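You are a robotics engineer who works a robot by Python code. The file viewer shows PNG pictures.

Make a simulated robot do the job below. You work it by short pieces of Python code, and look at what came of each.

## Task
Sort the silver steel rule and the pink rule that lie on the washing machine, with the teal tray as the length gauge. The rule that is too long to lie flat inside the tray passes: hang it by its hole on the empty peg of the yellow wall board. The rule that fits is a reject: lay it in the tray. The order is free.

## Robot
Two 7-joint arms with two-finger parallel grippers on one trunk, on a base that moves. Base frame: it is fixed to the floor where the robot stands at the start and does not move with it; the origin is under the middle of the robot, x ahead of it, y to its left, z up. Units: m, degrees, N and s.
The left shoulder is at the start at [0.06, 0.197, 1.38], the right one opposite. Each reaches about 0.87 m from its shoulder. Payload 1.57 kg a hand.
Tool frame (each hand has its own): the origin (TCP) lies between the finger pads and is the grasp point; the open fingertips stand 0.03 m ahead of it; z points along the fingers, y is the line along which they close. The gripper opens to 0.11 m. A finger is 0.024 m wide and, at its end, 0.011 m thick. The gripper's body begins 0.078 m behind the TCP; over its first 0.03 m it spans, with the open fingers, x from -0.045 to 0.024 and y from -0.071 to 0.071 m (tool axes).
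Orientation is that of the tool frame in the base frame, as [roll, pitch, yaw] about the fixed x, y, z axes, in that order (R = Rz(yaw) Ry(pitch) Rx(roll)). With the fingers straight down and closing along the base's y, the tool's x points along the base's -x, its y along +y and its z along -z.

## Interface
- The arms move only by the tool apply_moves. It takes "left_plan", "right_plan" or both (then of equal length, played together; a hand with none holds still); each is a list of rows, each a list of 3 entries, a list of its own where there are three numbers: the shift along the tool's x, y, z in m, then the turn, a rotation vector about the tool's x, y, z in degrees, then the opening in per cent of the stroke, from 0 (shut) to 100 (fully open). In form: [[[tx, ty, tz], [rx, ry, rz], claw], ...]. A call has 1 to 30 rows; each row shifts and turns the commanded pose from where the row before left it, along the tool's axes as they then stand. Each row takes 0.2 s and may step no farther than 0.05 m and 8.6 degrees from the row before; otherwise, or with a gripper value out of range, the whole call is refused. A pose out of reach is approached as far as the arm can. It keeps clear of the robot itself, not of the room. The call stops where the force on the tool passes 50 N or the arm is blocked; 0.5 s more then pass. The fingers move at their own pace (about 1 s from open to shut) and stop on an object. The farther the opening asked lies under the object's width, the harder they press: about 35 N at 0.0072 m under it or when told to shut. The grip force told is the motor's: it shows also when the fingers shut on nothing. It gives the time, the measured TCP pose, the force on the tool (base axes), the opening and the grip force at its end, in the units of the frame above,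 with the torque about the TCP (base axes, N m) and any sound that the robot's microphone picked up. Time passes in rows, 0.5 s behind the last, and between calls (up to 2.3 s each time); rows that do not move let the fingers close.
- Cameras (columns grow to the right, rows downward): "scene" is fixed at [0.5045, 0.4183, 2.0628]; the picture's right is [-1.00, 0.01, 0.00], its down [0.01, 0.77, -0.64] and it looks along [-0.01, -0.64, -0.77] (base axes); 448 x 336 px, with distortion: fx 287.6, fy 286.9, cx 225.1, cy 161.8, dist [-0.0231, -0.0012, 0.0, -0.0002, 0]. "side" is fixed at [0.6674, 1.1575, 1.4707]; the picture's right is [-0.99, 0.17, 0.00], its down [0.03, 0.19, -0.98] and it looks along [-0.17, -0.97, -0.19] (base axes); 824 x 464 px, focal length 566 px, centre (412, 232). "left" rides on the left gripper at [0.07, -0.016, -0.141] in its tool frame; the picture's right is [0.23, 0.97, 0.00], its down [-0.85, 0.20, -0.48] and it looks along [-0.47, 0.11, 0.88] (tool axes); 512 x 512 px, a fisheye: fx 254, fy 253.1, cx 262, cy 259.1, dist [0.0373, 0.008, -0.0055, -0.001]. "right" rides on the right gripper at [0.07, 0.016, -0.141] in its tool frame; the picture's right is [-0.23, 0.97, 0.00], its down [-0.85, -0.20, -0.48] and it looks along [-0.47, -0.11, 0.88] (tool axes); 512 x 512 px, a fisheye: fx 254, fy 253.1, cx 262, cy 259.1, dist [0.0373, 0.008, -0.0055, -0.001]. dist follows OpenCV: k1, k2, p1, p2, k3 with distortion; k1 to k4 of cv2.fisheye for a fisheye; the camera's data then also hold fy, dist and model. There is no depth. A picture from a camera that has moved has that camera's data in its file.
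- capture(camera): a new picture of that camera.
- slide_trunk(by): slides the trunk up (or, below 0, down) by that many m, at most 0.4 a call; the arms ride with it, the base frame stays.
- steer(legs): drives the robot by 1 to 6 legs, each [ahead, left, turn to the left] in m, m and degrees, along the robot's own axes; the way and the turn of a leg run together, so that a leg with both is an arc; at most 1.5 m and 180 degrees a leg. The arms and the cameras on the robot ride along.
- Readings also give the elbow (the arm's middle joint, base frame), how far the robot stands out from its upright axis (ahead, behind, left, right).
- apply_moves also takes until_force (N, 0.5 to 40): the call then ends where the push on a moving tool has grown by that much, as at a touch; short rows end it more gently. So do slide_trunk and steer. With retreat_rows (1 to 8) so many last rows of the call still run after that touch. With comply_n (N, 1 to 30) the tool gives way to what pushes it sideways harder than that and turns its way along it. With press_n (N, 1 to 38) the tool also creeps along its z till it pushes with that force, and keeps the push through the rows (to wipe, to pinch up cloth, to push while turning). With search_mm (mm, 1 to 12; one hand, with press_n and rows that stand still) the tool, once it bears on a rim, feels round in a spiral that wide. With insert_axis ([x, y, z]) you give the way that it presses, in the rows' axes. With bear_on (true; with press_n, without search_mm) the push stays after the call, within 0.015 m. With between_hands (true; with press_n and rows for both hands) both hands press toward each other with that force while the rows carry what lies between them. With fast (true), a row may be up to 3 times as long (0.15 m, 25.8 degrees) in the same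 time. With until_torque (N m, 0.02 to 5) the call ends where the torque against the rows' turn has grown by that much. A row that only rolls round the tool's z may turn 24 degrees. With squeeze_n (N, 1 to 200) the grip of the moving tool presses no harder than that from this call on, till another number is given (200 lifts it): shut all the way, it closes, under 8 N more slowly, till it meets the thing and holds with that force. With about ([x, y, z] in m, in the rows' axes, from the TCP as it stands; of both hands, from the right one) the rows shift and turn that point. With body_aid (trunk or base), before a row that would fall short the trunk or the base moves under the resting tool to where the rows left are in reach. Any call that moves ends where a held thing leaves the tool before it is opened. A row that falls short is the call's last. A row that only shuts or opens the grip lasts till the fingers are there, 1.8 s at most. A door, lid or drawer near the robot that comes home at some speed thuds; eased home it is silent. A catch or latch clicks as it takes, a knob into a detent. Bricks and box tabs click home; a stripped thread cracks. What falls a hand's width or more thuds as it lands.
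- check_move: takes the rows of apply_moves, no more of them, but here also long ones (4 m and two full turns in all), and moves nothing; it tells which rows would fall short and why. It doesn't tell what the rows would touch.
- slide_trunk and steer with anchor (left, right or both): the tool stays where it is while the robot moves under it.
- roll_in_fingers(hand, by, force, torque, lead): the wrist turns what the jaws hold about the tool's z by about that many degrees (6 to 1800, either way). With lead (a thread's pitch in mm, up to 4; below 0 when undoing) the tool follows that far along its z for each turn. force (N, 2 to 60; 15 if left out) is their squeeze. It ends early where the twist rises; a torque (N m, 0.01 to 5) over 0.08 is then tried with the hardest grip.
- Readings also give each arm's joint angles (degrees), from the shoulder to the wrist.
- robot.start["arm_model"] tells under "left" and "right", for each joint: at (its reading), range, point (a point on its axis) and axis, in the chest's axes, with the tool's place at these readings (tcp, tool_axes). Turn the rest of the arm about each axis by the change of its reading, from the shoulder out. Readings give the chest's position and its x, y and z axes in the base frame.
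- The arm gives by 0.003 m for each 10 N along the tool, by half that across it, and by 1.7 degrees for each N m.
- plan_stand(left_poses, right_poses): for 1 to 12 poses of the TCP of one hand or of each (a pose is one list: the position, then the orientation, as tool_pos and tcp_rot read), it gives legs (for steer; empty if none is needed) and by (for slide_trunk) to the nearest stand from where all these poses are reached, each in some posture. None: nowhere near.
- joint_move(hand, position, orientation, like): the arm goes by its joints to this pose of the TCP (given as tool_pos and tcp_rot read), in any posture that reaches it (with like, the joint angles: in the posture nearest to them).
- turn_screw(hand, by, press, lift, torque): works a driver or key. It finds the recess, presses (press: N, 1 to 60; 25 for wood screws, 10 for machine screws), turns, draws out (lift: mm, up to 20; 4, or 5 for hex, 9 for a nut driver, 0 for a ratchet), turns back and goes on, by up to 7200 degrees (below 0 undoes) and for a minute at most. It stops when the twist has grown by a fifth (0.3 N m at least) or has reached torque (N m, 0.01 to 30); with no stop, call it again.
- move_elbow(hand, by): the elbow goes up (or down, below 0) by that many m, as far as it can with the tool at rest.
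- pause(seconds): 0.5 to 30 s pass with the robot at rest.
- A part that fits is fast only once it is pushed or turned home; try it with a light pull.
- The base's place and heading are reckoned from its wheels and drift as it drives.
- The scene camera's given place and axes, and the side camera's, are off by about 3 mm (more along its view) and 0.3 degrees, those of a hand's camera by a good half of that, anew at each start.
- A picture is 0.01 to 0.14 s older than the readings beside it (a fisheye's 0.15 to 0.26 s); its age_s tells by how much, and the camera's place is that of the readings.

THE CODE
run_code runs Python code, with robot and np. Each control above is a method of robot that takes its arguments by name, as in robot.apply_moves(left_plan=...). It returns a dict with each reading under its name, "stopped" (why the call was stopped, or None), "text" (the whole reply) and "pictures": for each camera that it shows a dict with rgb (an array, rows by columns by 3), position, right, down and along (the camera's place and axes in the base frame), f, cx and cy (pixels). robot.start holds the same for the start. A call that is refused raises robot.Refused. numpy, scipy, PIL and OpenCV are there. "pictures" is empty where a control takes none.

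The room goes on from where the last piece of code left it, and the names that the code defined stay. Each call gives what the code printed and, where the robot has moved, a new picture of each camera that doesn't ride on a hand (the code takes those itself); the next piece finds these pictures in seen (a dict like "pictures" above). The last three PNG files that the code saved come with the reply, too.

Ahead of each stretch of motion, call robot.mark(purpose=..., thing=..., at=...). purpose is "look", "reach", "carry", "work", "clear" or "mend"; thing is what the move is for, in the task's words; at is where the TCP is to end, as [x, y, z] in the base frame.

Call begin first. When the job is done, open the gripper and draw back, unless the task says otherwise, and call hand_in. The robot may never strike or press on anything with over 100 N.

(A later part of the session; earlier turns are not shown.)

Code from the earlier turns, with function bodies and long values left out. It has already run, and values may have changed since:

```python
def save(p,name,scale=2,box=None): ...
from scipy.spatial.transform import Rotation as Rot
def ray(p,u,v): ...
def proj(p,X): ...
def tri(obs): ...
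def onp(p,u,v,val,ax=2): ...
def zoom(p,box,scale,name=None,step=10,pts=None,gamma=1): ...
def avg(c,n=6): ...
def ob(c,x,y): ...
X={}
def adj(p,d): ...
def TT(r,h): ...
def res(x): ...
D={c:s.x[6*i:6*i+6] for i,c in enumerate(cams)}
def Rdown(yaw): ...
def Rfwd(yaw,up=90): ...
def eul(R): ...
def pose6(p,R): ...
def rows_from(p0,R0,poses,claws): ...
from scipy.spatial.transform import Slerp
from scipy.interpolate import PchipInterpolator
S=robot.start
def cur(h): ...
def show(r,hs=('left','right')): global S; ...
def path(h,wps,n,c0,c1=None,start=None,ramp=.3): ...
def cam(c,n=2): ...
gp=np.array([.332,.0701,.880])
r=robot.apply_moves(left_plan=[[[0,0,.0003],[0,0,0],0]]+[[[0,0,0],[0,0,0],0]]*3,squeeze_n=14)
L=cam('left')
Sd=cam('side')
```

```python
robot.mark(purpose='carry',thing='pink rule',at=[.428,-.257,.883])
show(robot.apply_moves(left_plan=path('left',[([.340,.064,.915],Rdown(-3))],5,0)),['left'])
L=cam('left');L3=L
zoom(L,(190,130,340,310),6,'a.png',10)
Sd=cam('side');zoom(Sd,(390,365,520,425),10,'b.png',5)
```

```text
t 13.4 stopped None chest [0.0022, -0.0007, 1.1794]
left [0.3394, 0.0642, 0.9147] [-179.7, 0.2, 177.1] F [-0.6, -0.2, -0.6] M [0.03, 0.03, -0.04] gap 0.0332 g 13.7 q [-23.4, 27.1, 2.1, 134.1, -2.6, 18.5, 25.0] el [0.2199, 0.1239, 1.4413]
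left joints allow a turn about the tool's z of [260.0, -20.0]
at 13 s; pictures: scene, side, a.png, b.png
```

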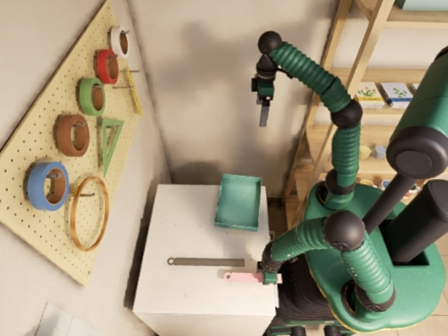

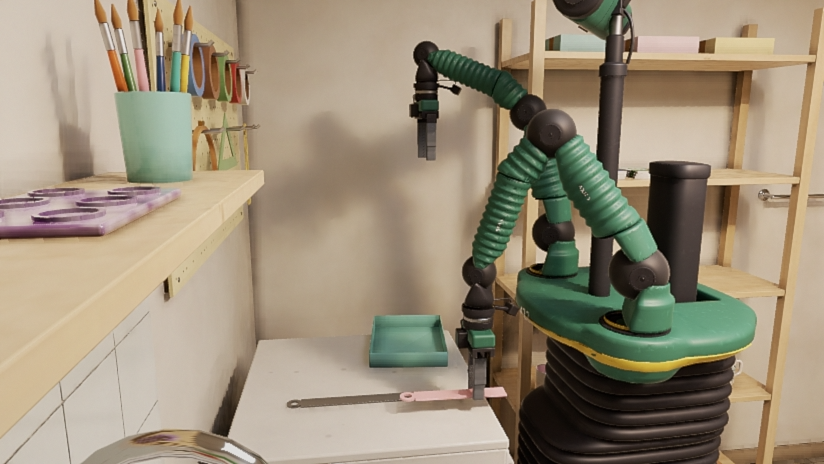

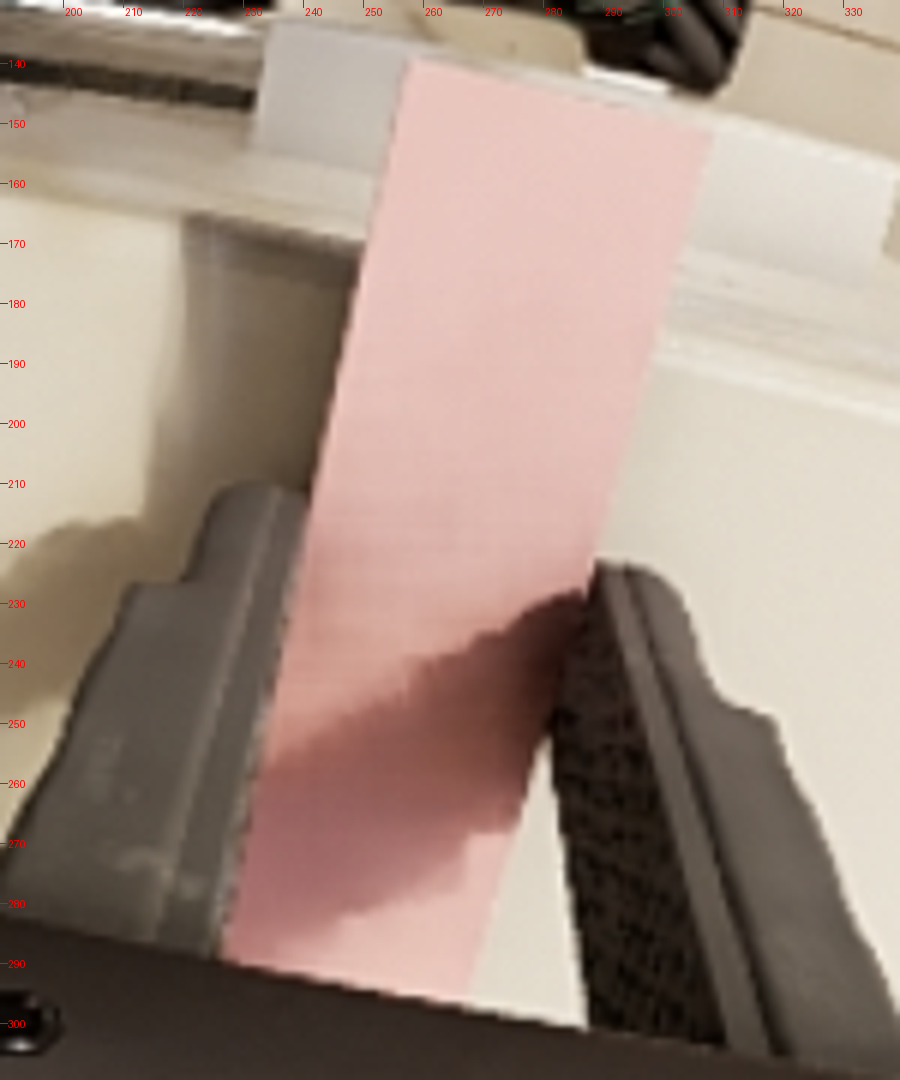

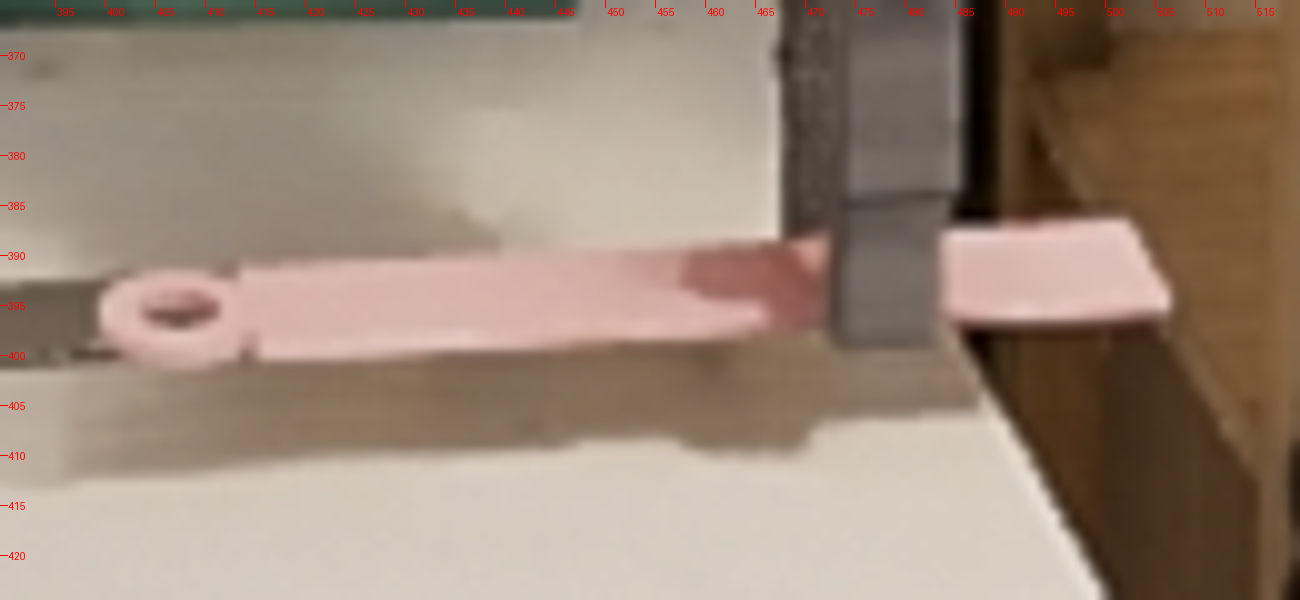

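```python
rows=path('left',[([.365,-.01,.948],Rdown(-25)),([.42,-.215,.948],Rdown(-86)),([.428,-.2575,.930],Rdown(-98.6))],18,0)
c=robot.check_move(left_plan=rows);print(c['text'])
if c['text'].startswith('every'):
    show(robot.apply_moves(left_plan=rows),['left'])
    L=cam('left');Rr_=cam('right');Sd=cam('side');Sc=cam('scene')
    p,R=cur('left');ends=[p+R@[x,y,.028] for x,y in[(.0665,.017),(.0665,-.017),(-.165,0),(-.148,0)]]
    zoom(L,(0,0,512,512),2,'a.png',50,pts=ends)
    zoom(Sd,(350,280,470,380),9,'b.png',10,pts=ends)
    zoom(Rr_,(150,60,450,330),4,'c.png',20,pts=ends)
```

```text
every row is in reach
t 18.6 stopped None chest [0.0021, -0.0023, 1.1806]
left [0.4274, -0.2584, 0.9293] [-179.7, -0.3, 81.6] F [-0.7, -0.6, 0.3] M [0.01, 0.02, 0.0] gap 0.0331 g 13.7 q [-26.3, 79.1, 66.6, 54.5, -67.1, 78.2, -22.3] el [0.32, 0.0328, 1.2251]
left joints allow a turn about the tool's z of [150.0, -10.0]
at 19 s; pictures: scene, side, a.png, b.png, c.png
```

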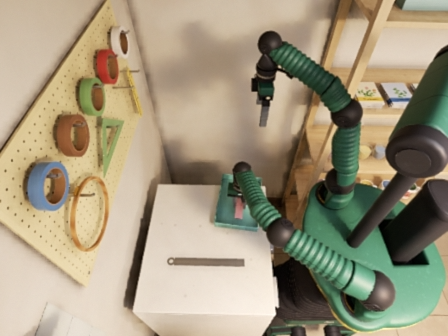

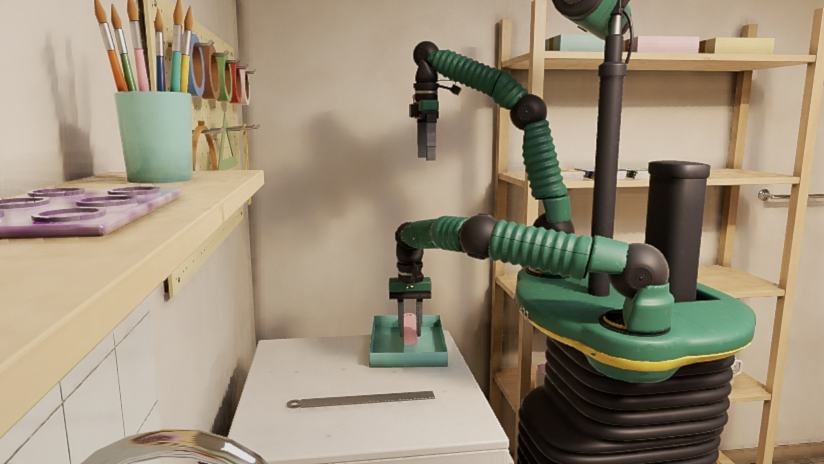

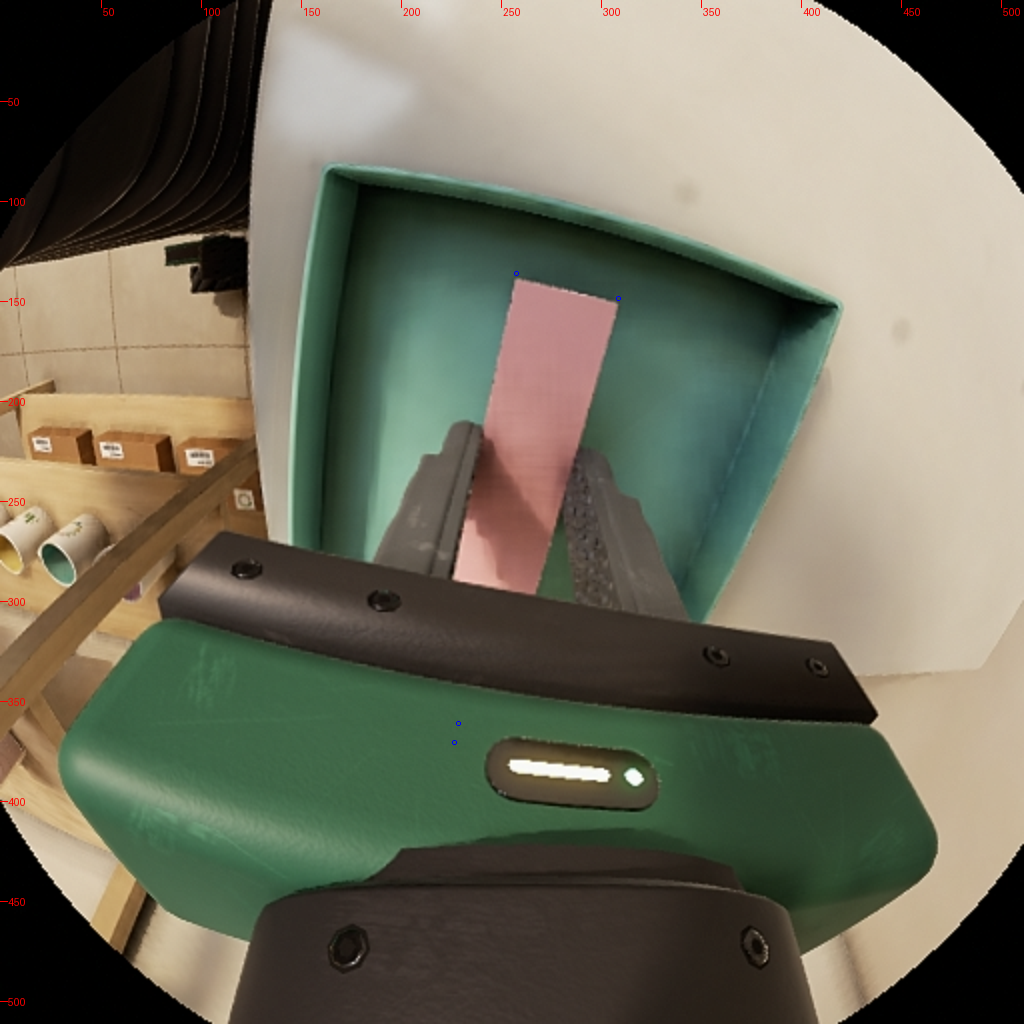

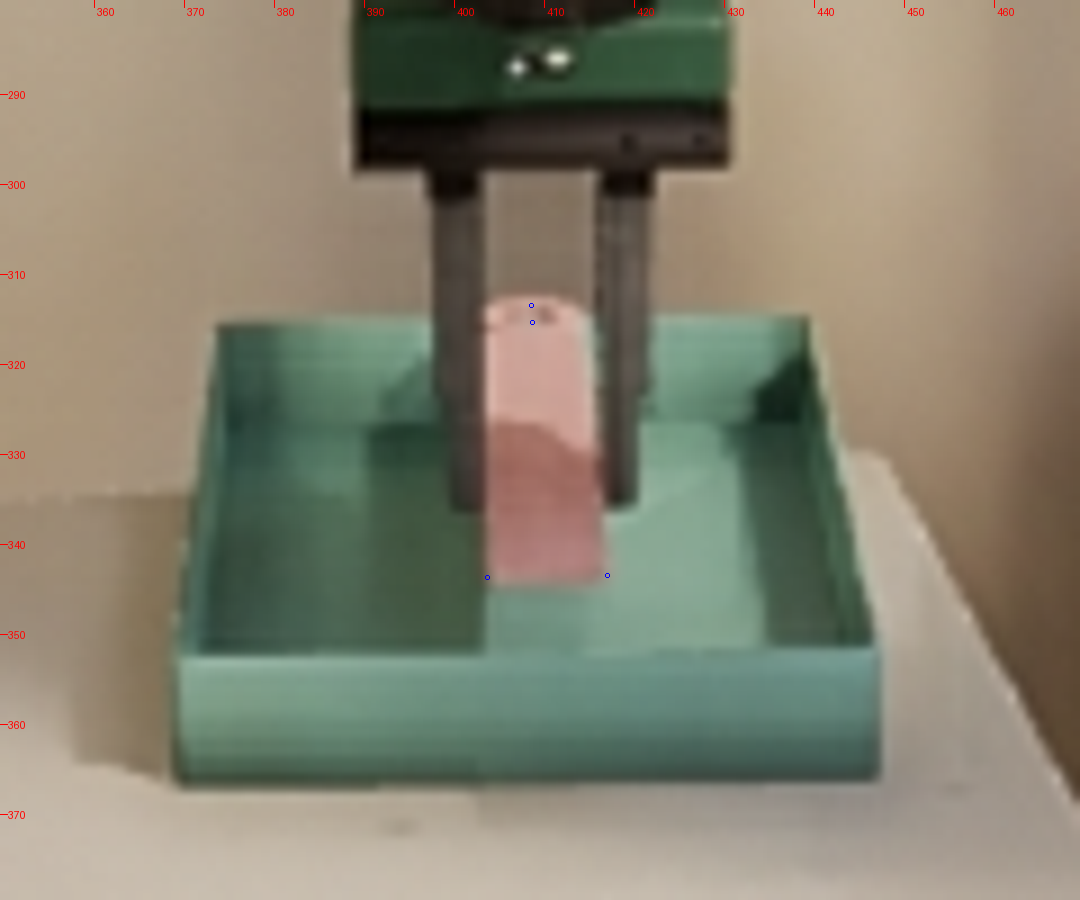

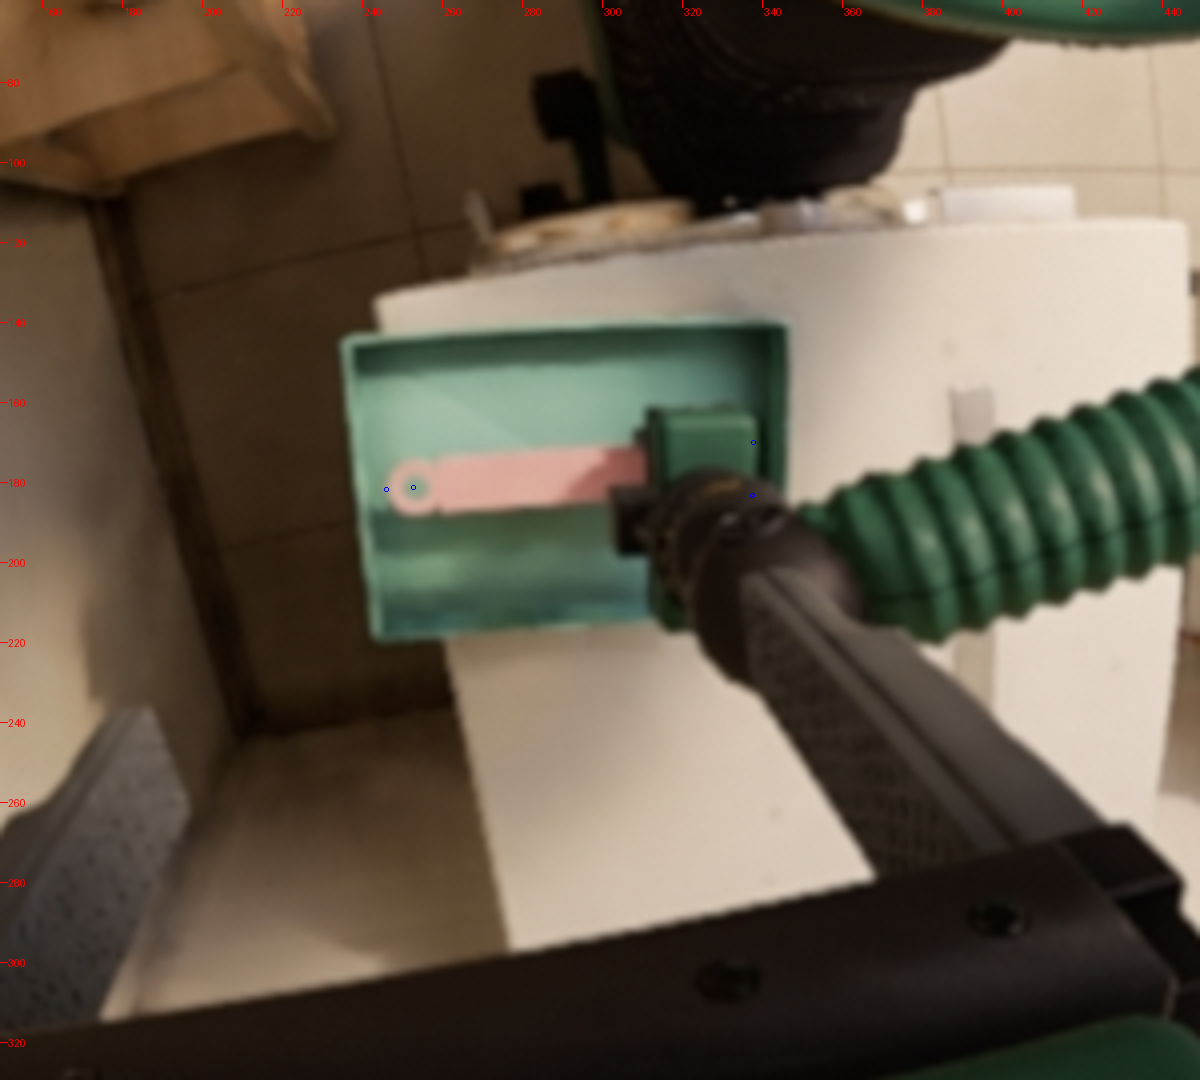

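```python
p0,R0=cur('left')
zs=[.925,.919,.913,.907,.901,.896,.892,.889,.887,.8855,.884,.8825,.881,.8795,.878]
rows=rows_from(p0,R0,[([.4275,-.258,z],Rdown(-98.6)) for z in zs],[0]*len(zs))
show(robot.apply_moves(left_plan=rows,until_force=3),['left'])
L=cam('left');Rr_=cam('right')
zoom(L,(0,0,512,512),2,'a.png',50)
zoom(Rr_,(150,60,450,330),4,'c.png',20)
```

```text
t 22.0 stopped stopped in row 13 (left hand): the force on the tool changed by as much as was asked; the commanded pose now lies on the row's line, as far along as the tool got chest [0.0021, -0.0023, 1.1807]
left [0.4285, -0.2584, 0.8836] [179.9, 0.0, 81.0] F [-0.5, -0.5, 0.4] M [0.03, -0.02, 0.0] gap 0.0331 g 13.3 q [-26.3, 84.0, 66.5, 54.4, -71.2, 74.6, -22.0] el [0.3242, 0.0284, 1.1998]
left joints allow a turn about the tool's z of [150.0, -10.0]
stopped in row 13 (left hand) the force on the tool changed by as much as was asked; the commanded pose now lies on the row's line, as far along as the tool got
at 22 s; pictures: scene, side, a.png, c.png
```

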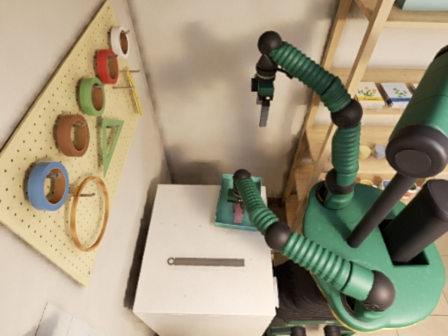

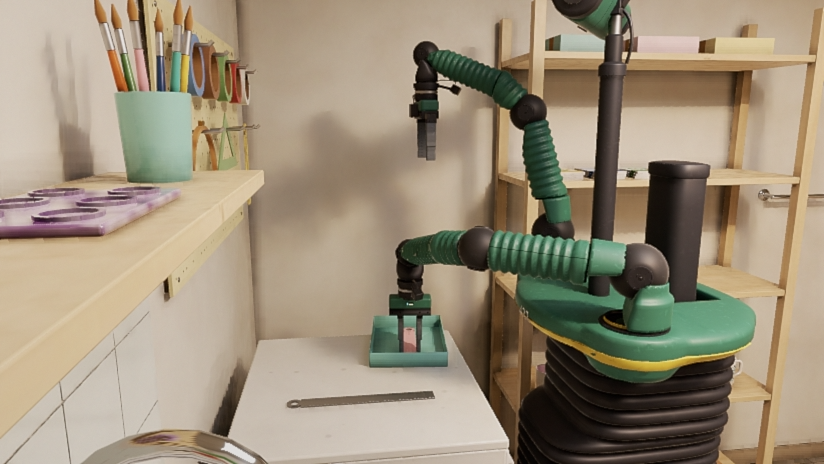

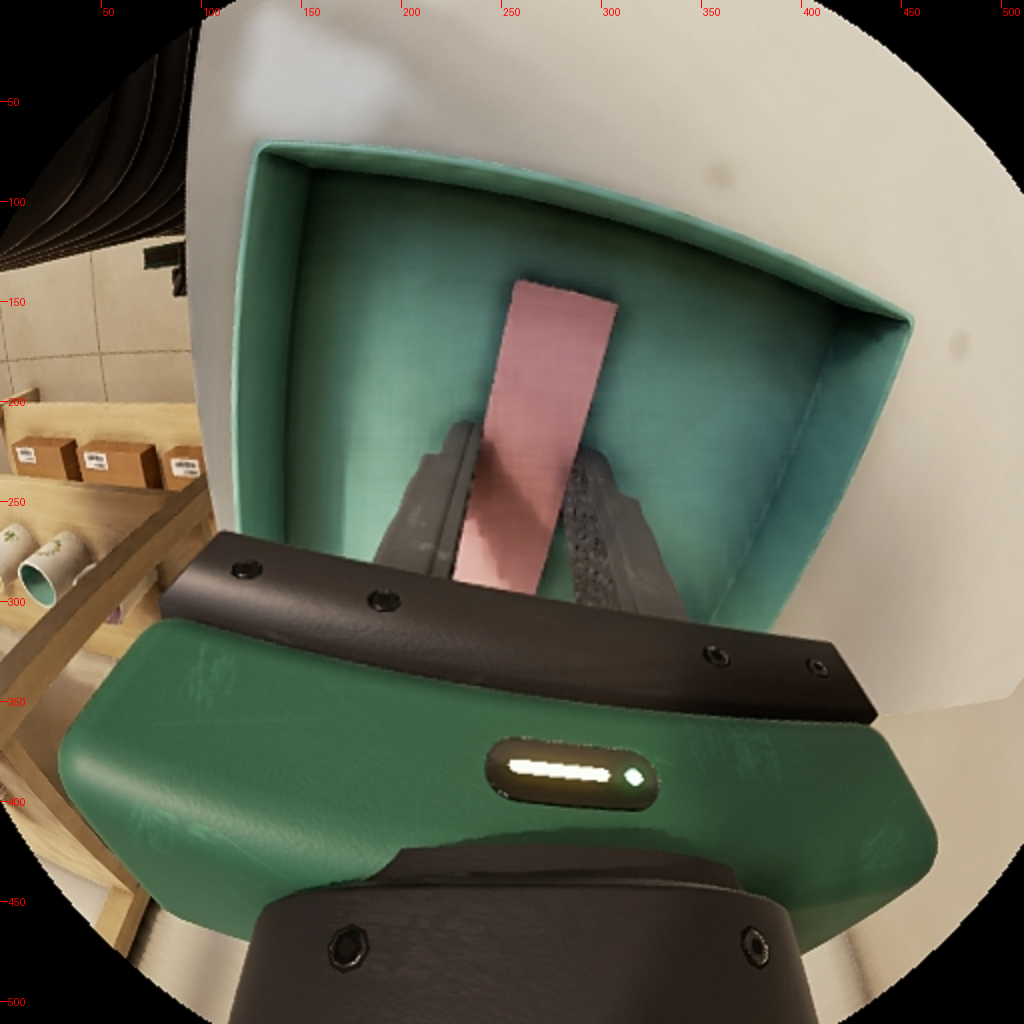

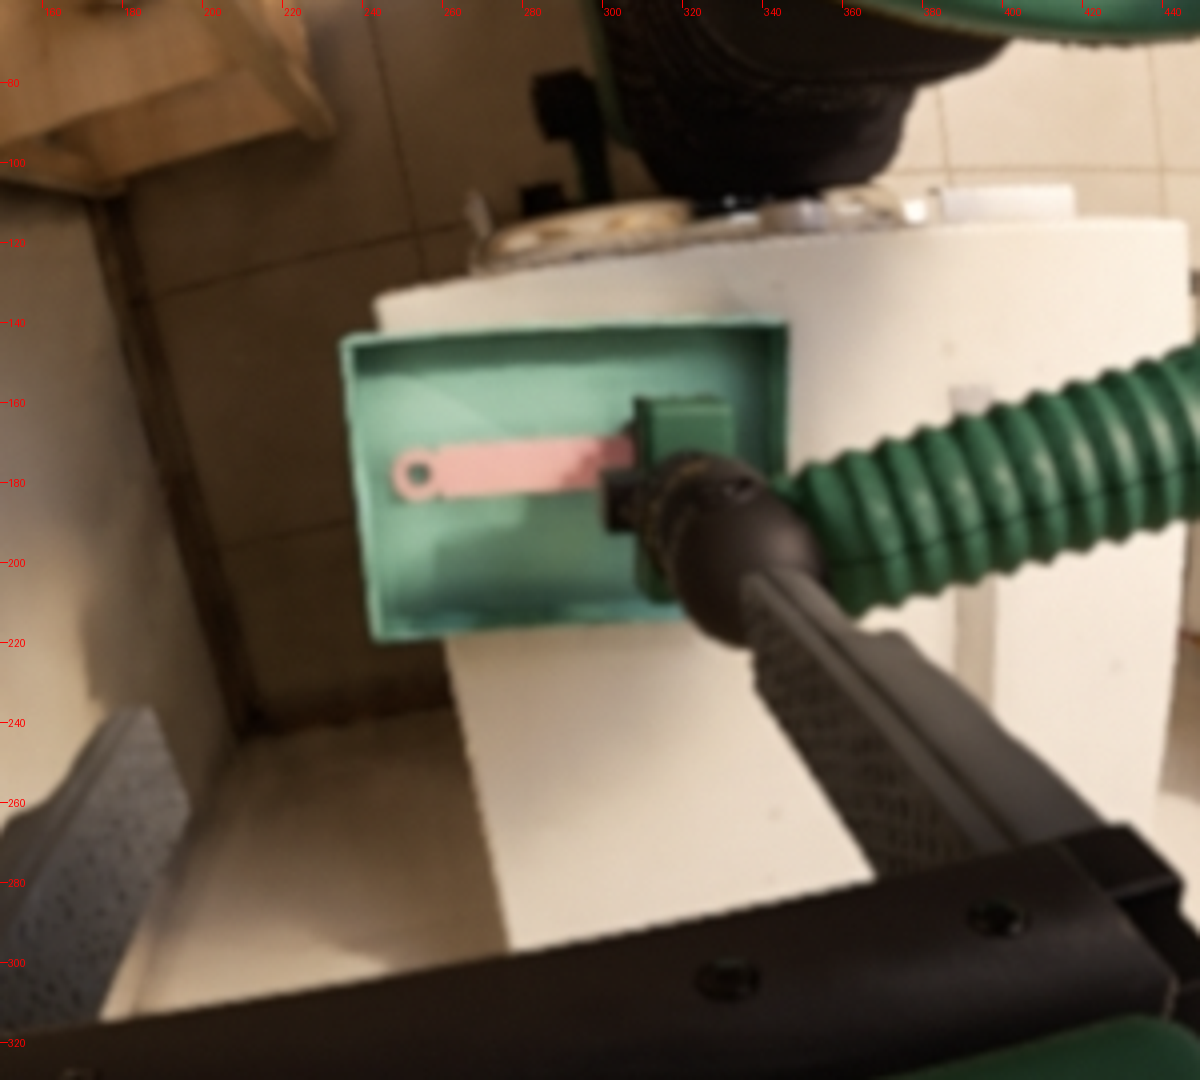

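```python
rest=[.38,.26,1.06]
p0,R0=cur('left')
rows=[[[0,0,0],[0,0,0],54]]+path('left',[([.428,-.255,.945],Rdown(-98.6)),([.42,-.15,1.0],Rdown(-88)),(rest,Rdown(-35))],22,54,ramp=.25)
c=robot.check_move(left_plan=rows);print(c['text'])
assert c['text'].startswith('every')
robot.mark(purpose='clear',thing='pink rule',at=rest)
show(robot.apply_moves(left_plan=rows),['left'])
gs=np.array([.585,-.0187,.8795])
rows=path('right',[([.565,-.05,.99],Rdown(-2)),(gs+[0,0,.02],Rdown(-2))],20,100,52,ramp=.25)
c=robot.check_move(right_plan=rows);print(c['text'])
assert c['text'].startswith('every') and not S['stopped']
robot.mark(purpose='reach',thing='silver steel rule',at=list(gs))
show(robot.apply_moves(right_plan=rows),['right'])
R1=cam('right',4)
zoom(R1,(0,0,512,512),2,'a.png',50,pts=[X['steel_e1'],X['steel_e2'],X['sp3'],X['sp4'],gs+[0,.017,-.027],gs+[0,-.017,-.027]])
```

```text
every row is in reach
t 28.0 stopped None chest [0.0006, -0.0003, 1.1795]
left [0.3777, 0.2605, 1.0585] [-179.7, 0.2, 145.3] F [-0.7, -0.1, 0.2] M [0.05, 0.0, 0.01] gap 0.0591 g 0.0 q [82.9, 50.8, 95.6, 126.0, -54.0, 71.7, 4.4] el [0.1256, 0.4291, 1.3777]
left joints allow a turn about the tool's z of [190.0, -210.0]
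every row is in reach
t 33.1 stopped None chest [0.0019, 0.0029, 1.1801]
right [0.5846, -0.0213, 0.9026] [-179.9, -0.1, 177.9] F [0.4, -0.2, 0.6] M [-0.02, 0.01, -0.01] gap 0.0571 g 0.1 q [-12.7, 59.6, 10.6, 68.7, -11.6, 52.7, 27.3] el [0.3371, -0.1284, 1.3064]
right joints allow a turn about the tool's z of [140.0, -220.0]
at 33 s; pictures: scene, side, a.png
```

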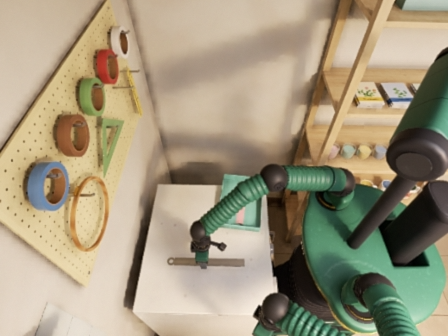

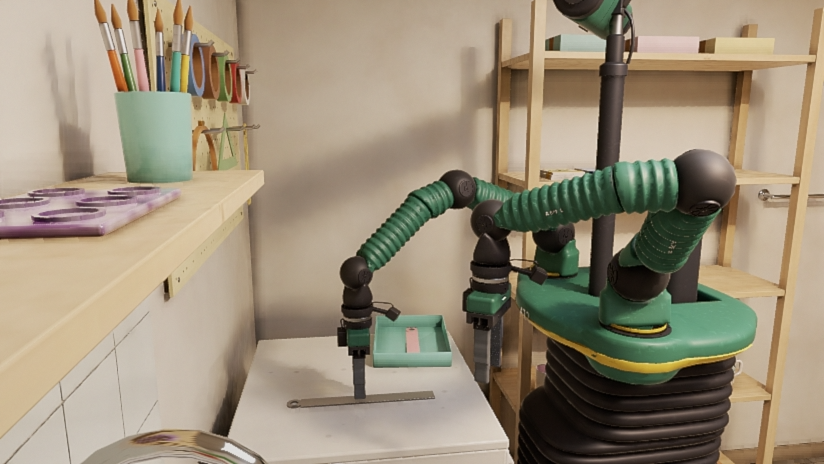

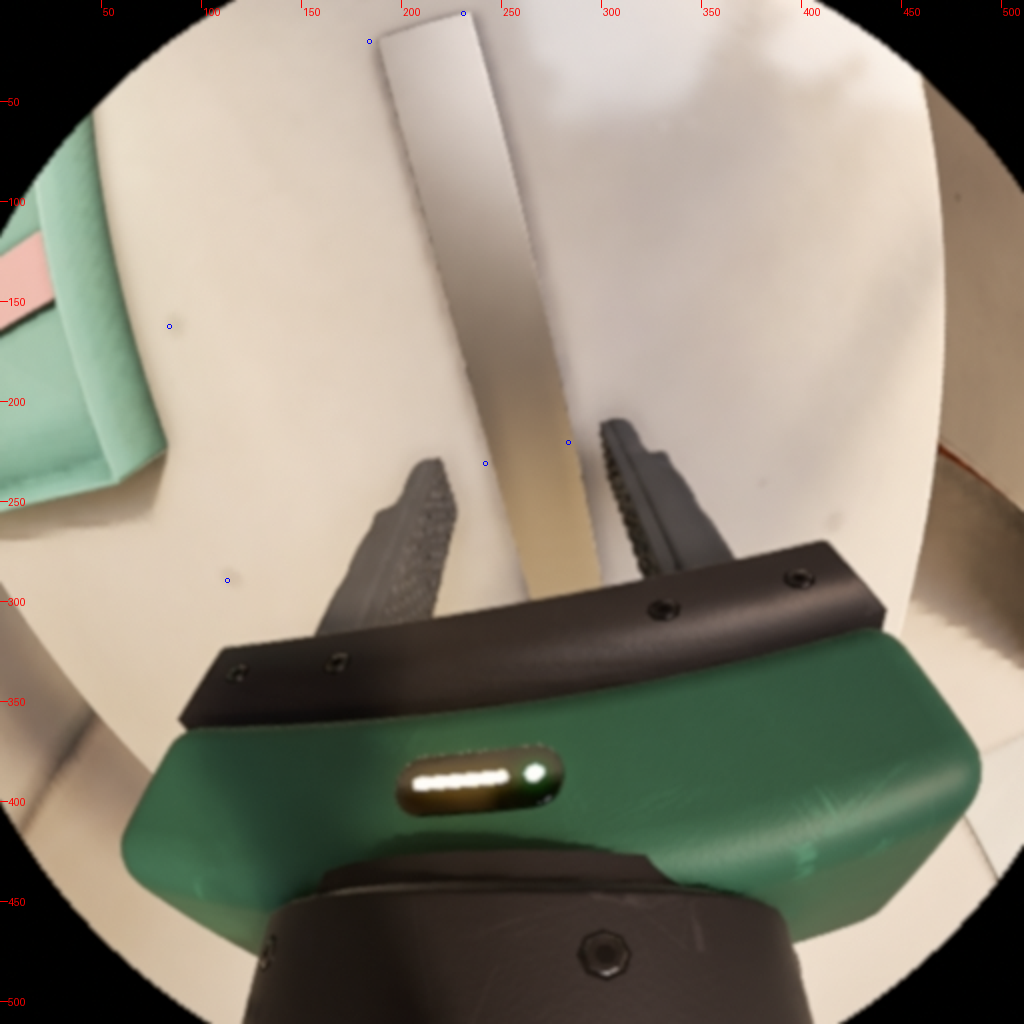

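```python
Sd=cam('side');Sc=cam('scene');L=cam('left')
for uv in [(379,38),(473,12),(530,600),(603,588),(492,462),(574,441)]: print(onp(R1,uv[0]/2-.5,uv[1]/2-.5,.852).round(4))
p,R=cur('right')
tips=[p+R@[x,y*S['right_finger_gap']/2,.03] for x in(.012,-.012) for y in(-1,1)]
zoom(R1,(180,170,340,310),7,'c.png',10,pts=tips)
tc=[X['t_frontright'],X['t_backright'],X['t_backleft']]
zoom(Sd,(280,290,470,420),6,'a.png',10,pts=tc+tips)
zoom(L,(0,0,512,512),2,'b.png',50,pts=tc)
```

```text
[ 0.4148 -0.0264  0.852 ]
[0.4165 0.0077 0.852 ]
[ 0.6566 -0.0362  0.852 ]
[ 0.6588 -0.0017  0.852 ]
[ 0.5853 -0.0332  0.852 ]
[5.851e-01 8.000e-04 8.520e-01]
at 33 s; pictures: c.png, a.png, b.png
```

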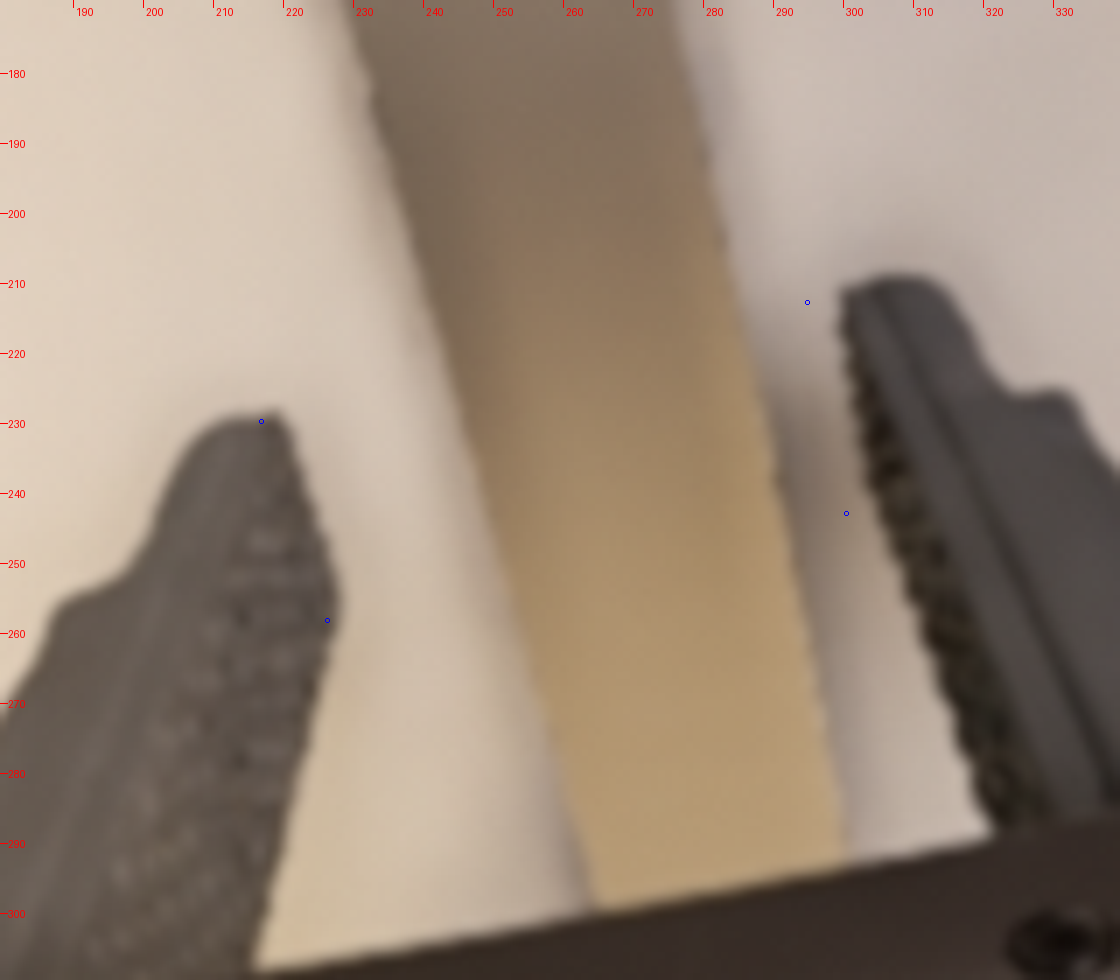

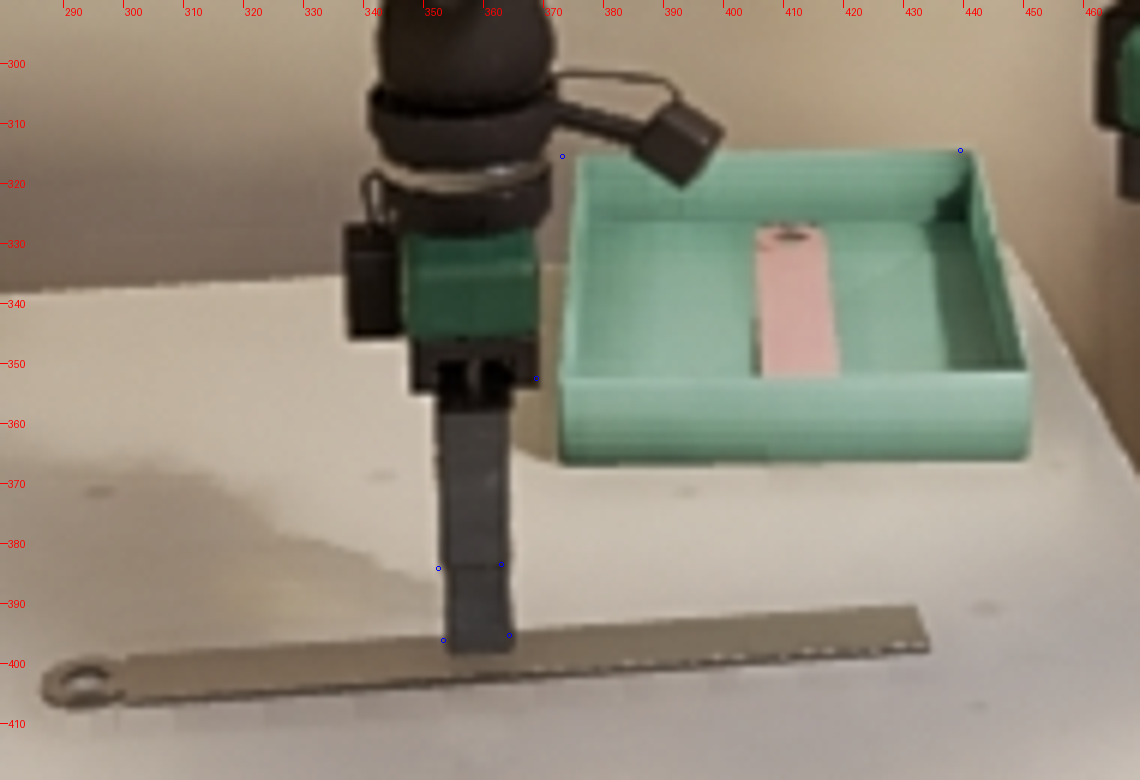

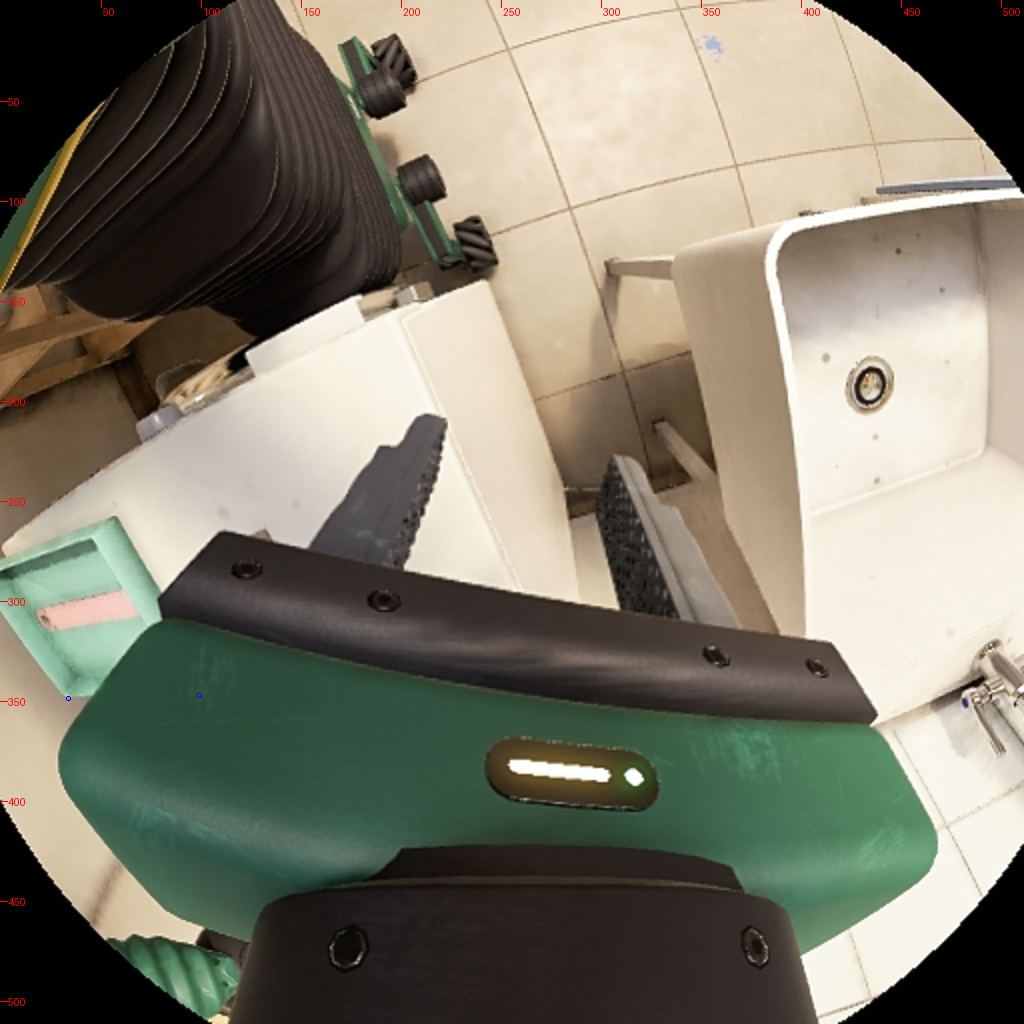

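```python
p0,R0=cur('right')
zs=[.898,.893,.889,.886,.884,.8825,.881,.8798,.8786,.8774,.8762,.875]
ys=np.interp(range(len(zs)),[-1,2],[p0[1],-.0185])
rows=rows_from(p0,R0,[([.5845,y,z],Rdown(-2.0)) for y,z in zip(ys,zs)],[52]*len(zs))
show(robot.apply_moves(right_plan=rows,until_force=3),['right'])
```

```text
t 35.7 stopped stopped in row 10 (right hand): the force on the tool changed by as much as was asked; the commanded pose now lies on the row's line, as far along as the tool got chest [0.0016, 0.0029, 1.1801]
right [0.5837, -0.0168, 0.8806] [-180.0, 0.0, 177.9] F [-0.6, 0.2, 1.0] M [0.07, -0.04, 0.01] gap 0.0571 g 0.0 q [-13.2, 62.4, 10.3, 67.6, -11.7, 50.9, 27.5] el [0.3437, -0.124, 1.2929]
right joints allow a turn about the tool's z of [120.0, -220.0]
stopped in row 10 (right hand) the force on the tool changed by as much as was asked; the commanded pose now lies on the row's line, as far along as the tool got
at 36 s; pictures: scene, side
```

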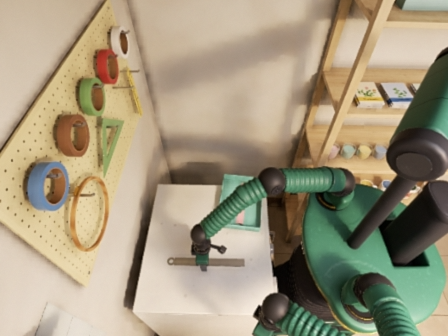

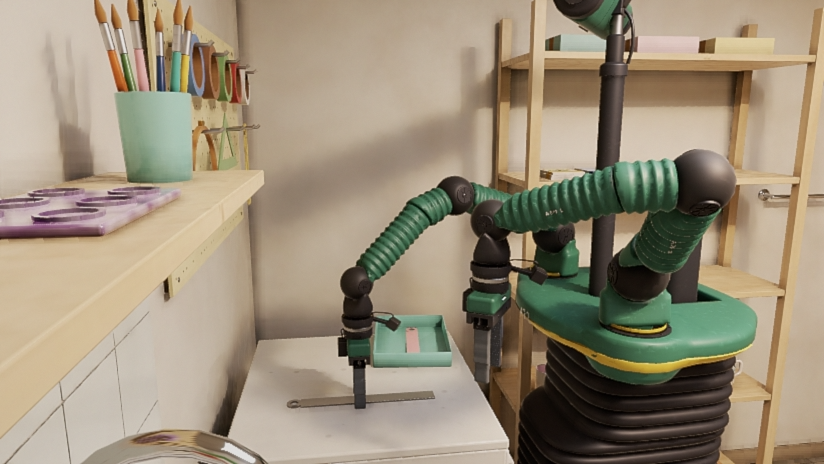

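```python
r=robot.apply_moves(right_plan=[[[0,0,.0005],[0,0,0],0]]+[[[0,0,0],[0,0,0],0]]*3,squeeze_n=16)
show(r,['right'])
Sg=S
R2=cam('right',4);Sd=cam('side');Sc=cam('scene');Sd2,Sc2=Sd,Sc
zoom(R2,(180,170,340,310),7,'c.png',10)
zoom(Sd,(280,380,440,420),8,'a.png',10,pts=[X['steel_hole']])
zoom(Sc,(160,245,250,275),14,'b.png',5,pts=[X['steel_hole']])
```

```text
t 37.9 stopped None chest [0.0017, 0.0029, 1.1801]
right [0.5842, -0.0167, 0.8806] [-179.9, 0.0, 178.0] F [-0.1, 0.3, 0.8] M [0.02, -0.12, 0.01] gap 0.0333 g 17.5 q [-13.2, 62.5, 10.3, 67.5, -11.7, 50.9, 27.4] el [0.3437, -0.124, 1.2929]
left_mean force [-0.5, 0.22, -0.11]
right_mean force [0.14, 0.61, 1.54]
right joints allow a turn about the tool's z of [120.0, -220.0]
at 38 s; pictures: scene, side, c.png, a.png, b.png
```

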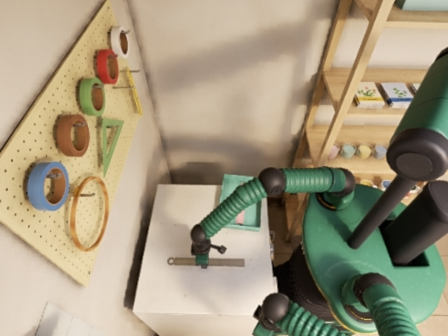

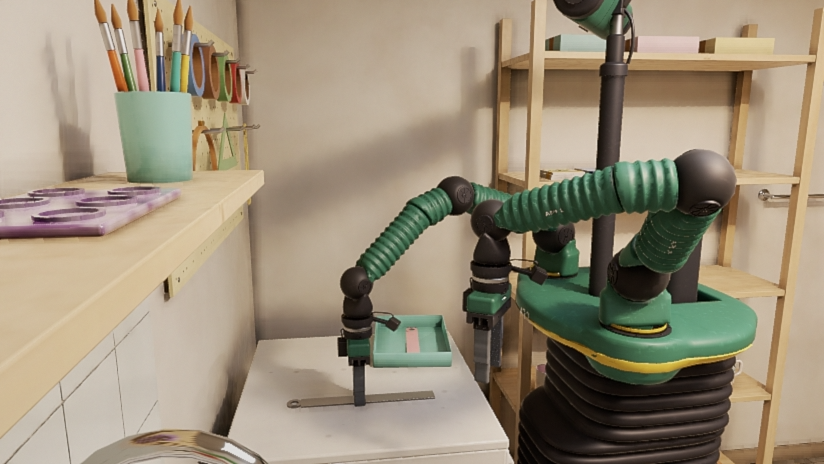

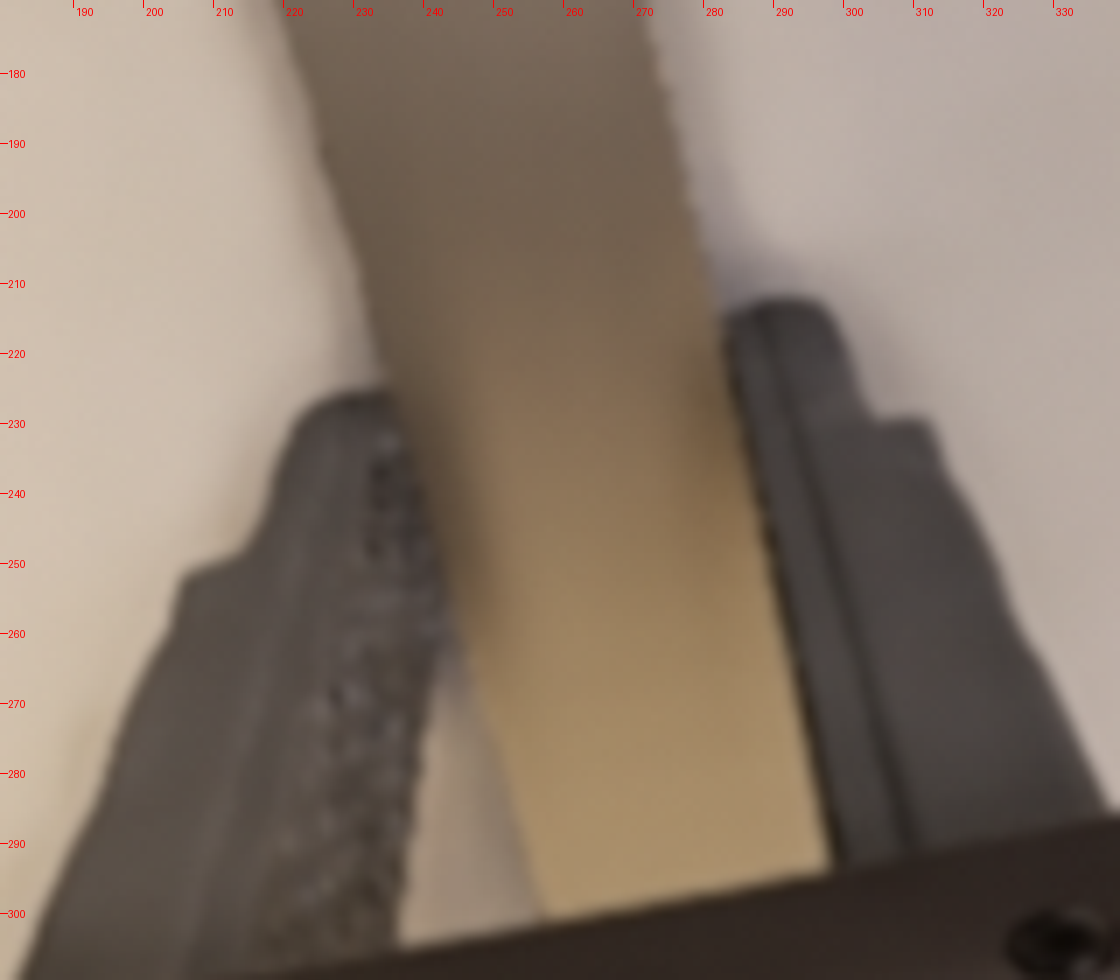

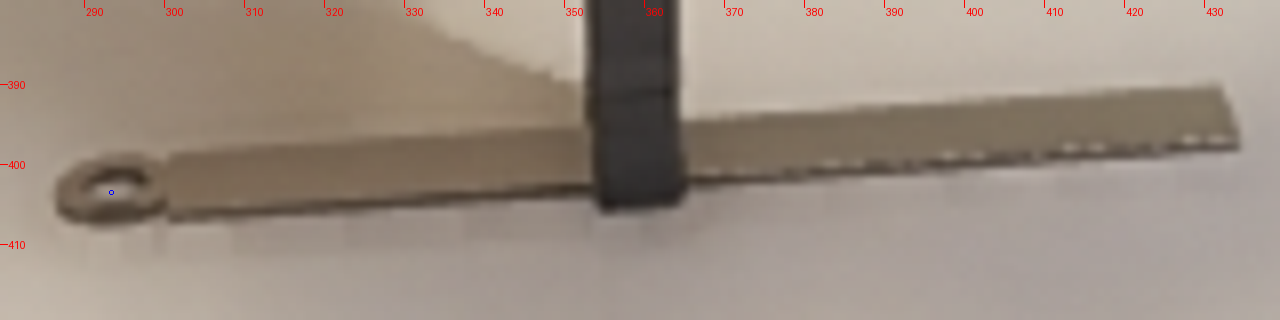

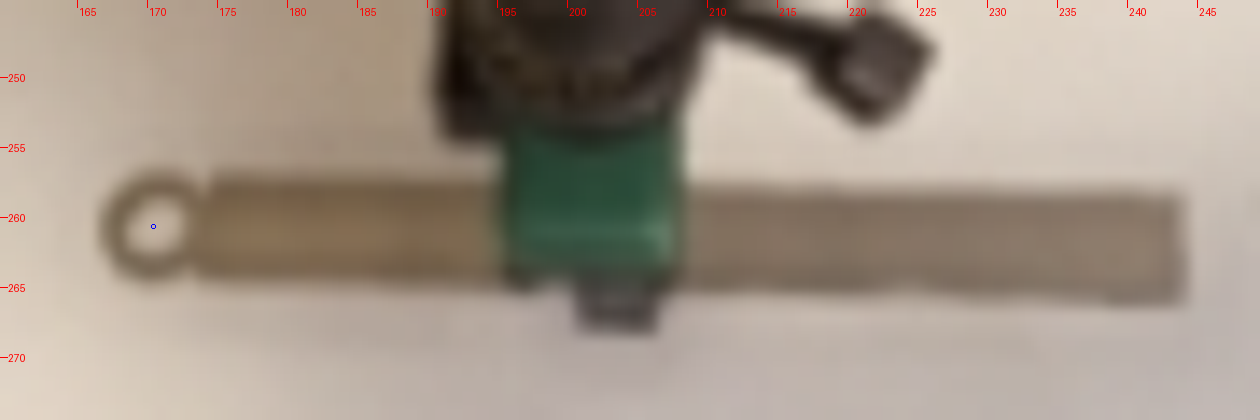

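```python
robot.mark(purpose='carry',thing='silver steel rule',at=[.83,-.426,1.298])
show(robot.apply_moves(right_plan=path('right',[([.586,-.026,.915],Rfwd(-2,1))],5,0)),['right'])
R3=cam('right',4);Sd=cam('side')
p,R=cur('right');hole_t=np.array([-.1445,0,.0285])
# where the peg would show in this camera from poses on the way
pts=[]
for w,up in(([.62,-.36,1.31],90),([.64,-.33,1.29],90),([.62,-.28,1.28],90),([.62,-.40,1.31],90),([.64,-.25,1.27],90)):
    pt=Rfwd(-1.9,up).T@(X['peg_tip']-w);pts.append(p+R@pt);print(w,proj(R3,pts[-1]).round())
a=zoom(R2,(0,0,512,400),2,None,50);b=zoom(R3,(0,0,512,400),2,None,50,pts=pts)
b.save('b.png');a.save('a.png')
zoom(Sd,(280,360,440,420),8,'c.png',10,pts=[p+R@hole_t])
```

```text
t 39.2 stopped None chest [0.002, 0.0028, 1.1801]
right [0.5863, -0.0253, 0.9139] [179.6, 1.0, 178.0] F [0.3, 0.3, -0.2] M [0.02, -0.05, -0.04] gap 0.0333 g 17.1 q [-11.8, 57.4, 10.6, 70.8, -11.3, 51.6, 26.4] el [0.3308, -0.1341, 1.3177]
right joints allow a turn about the tool's z of [140.0, -220.0]
[0.62, -0.36, 1.31] [245. 280.]
[0.64, -0.33, 1.29] [229. 300.]
[0.62, -0.28, 1.28] [206. 301.]
[0.62, -0.4, 1.31] [270. 276.]
[0.64, -0.25, 1.27] [189. 315.]
at 39 s; pictures: scene, side, b.png, a.png, c.png
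```

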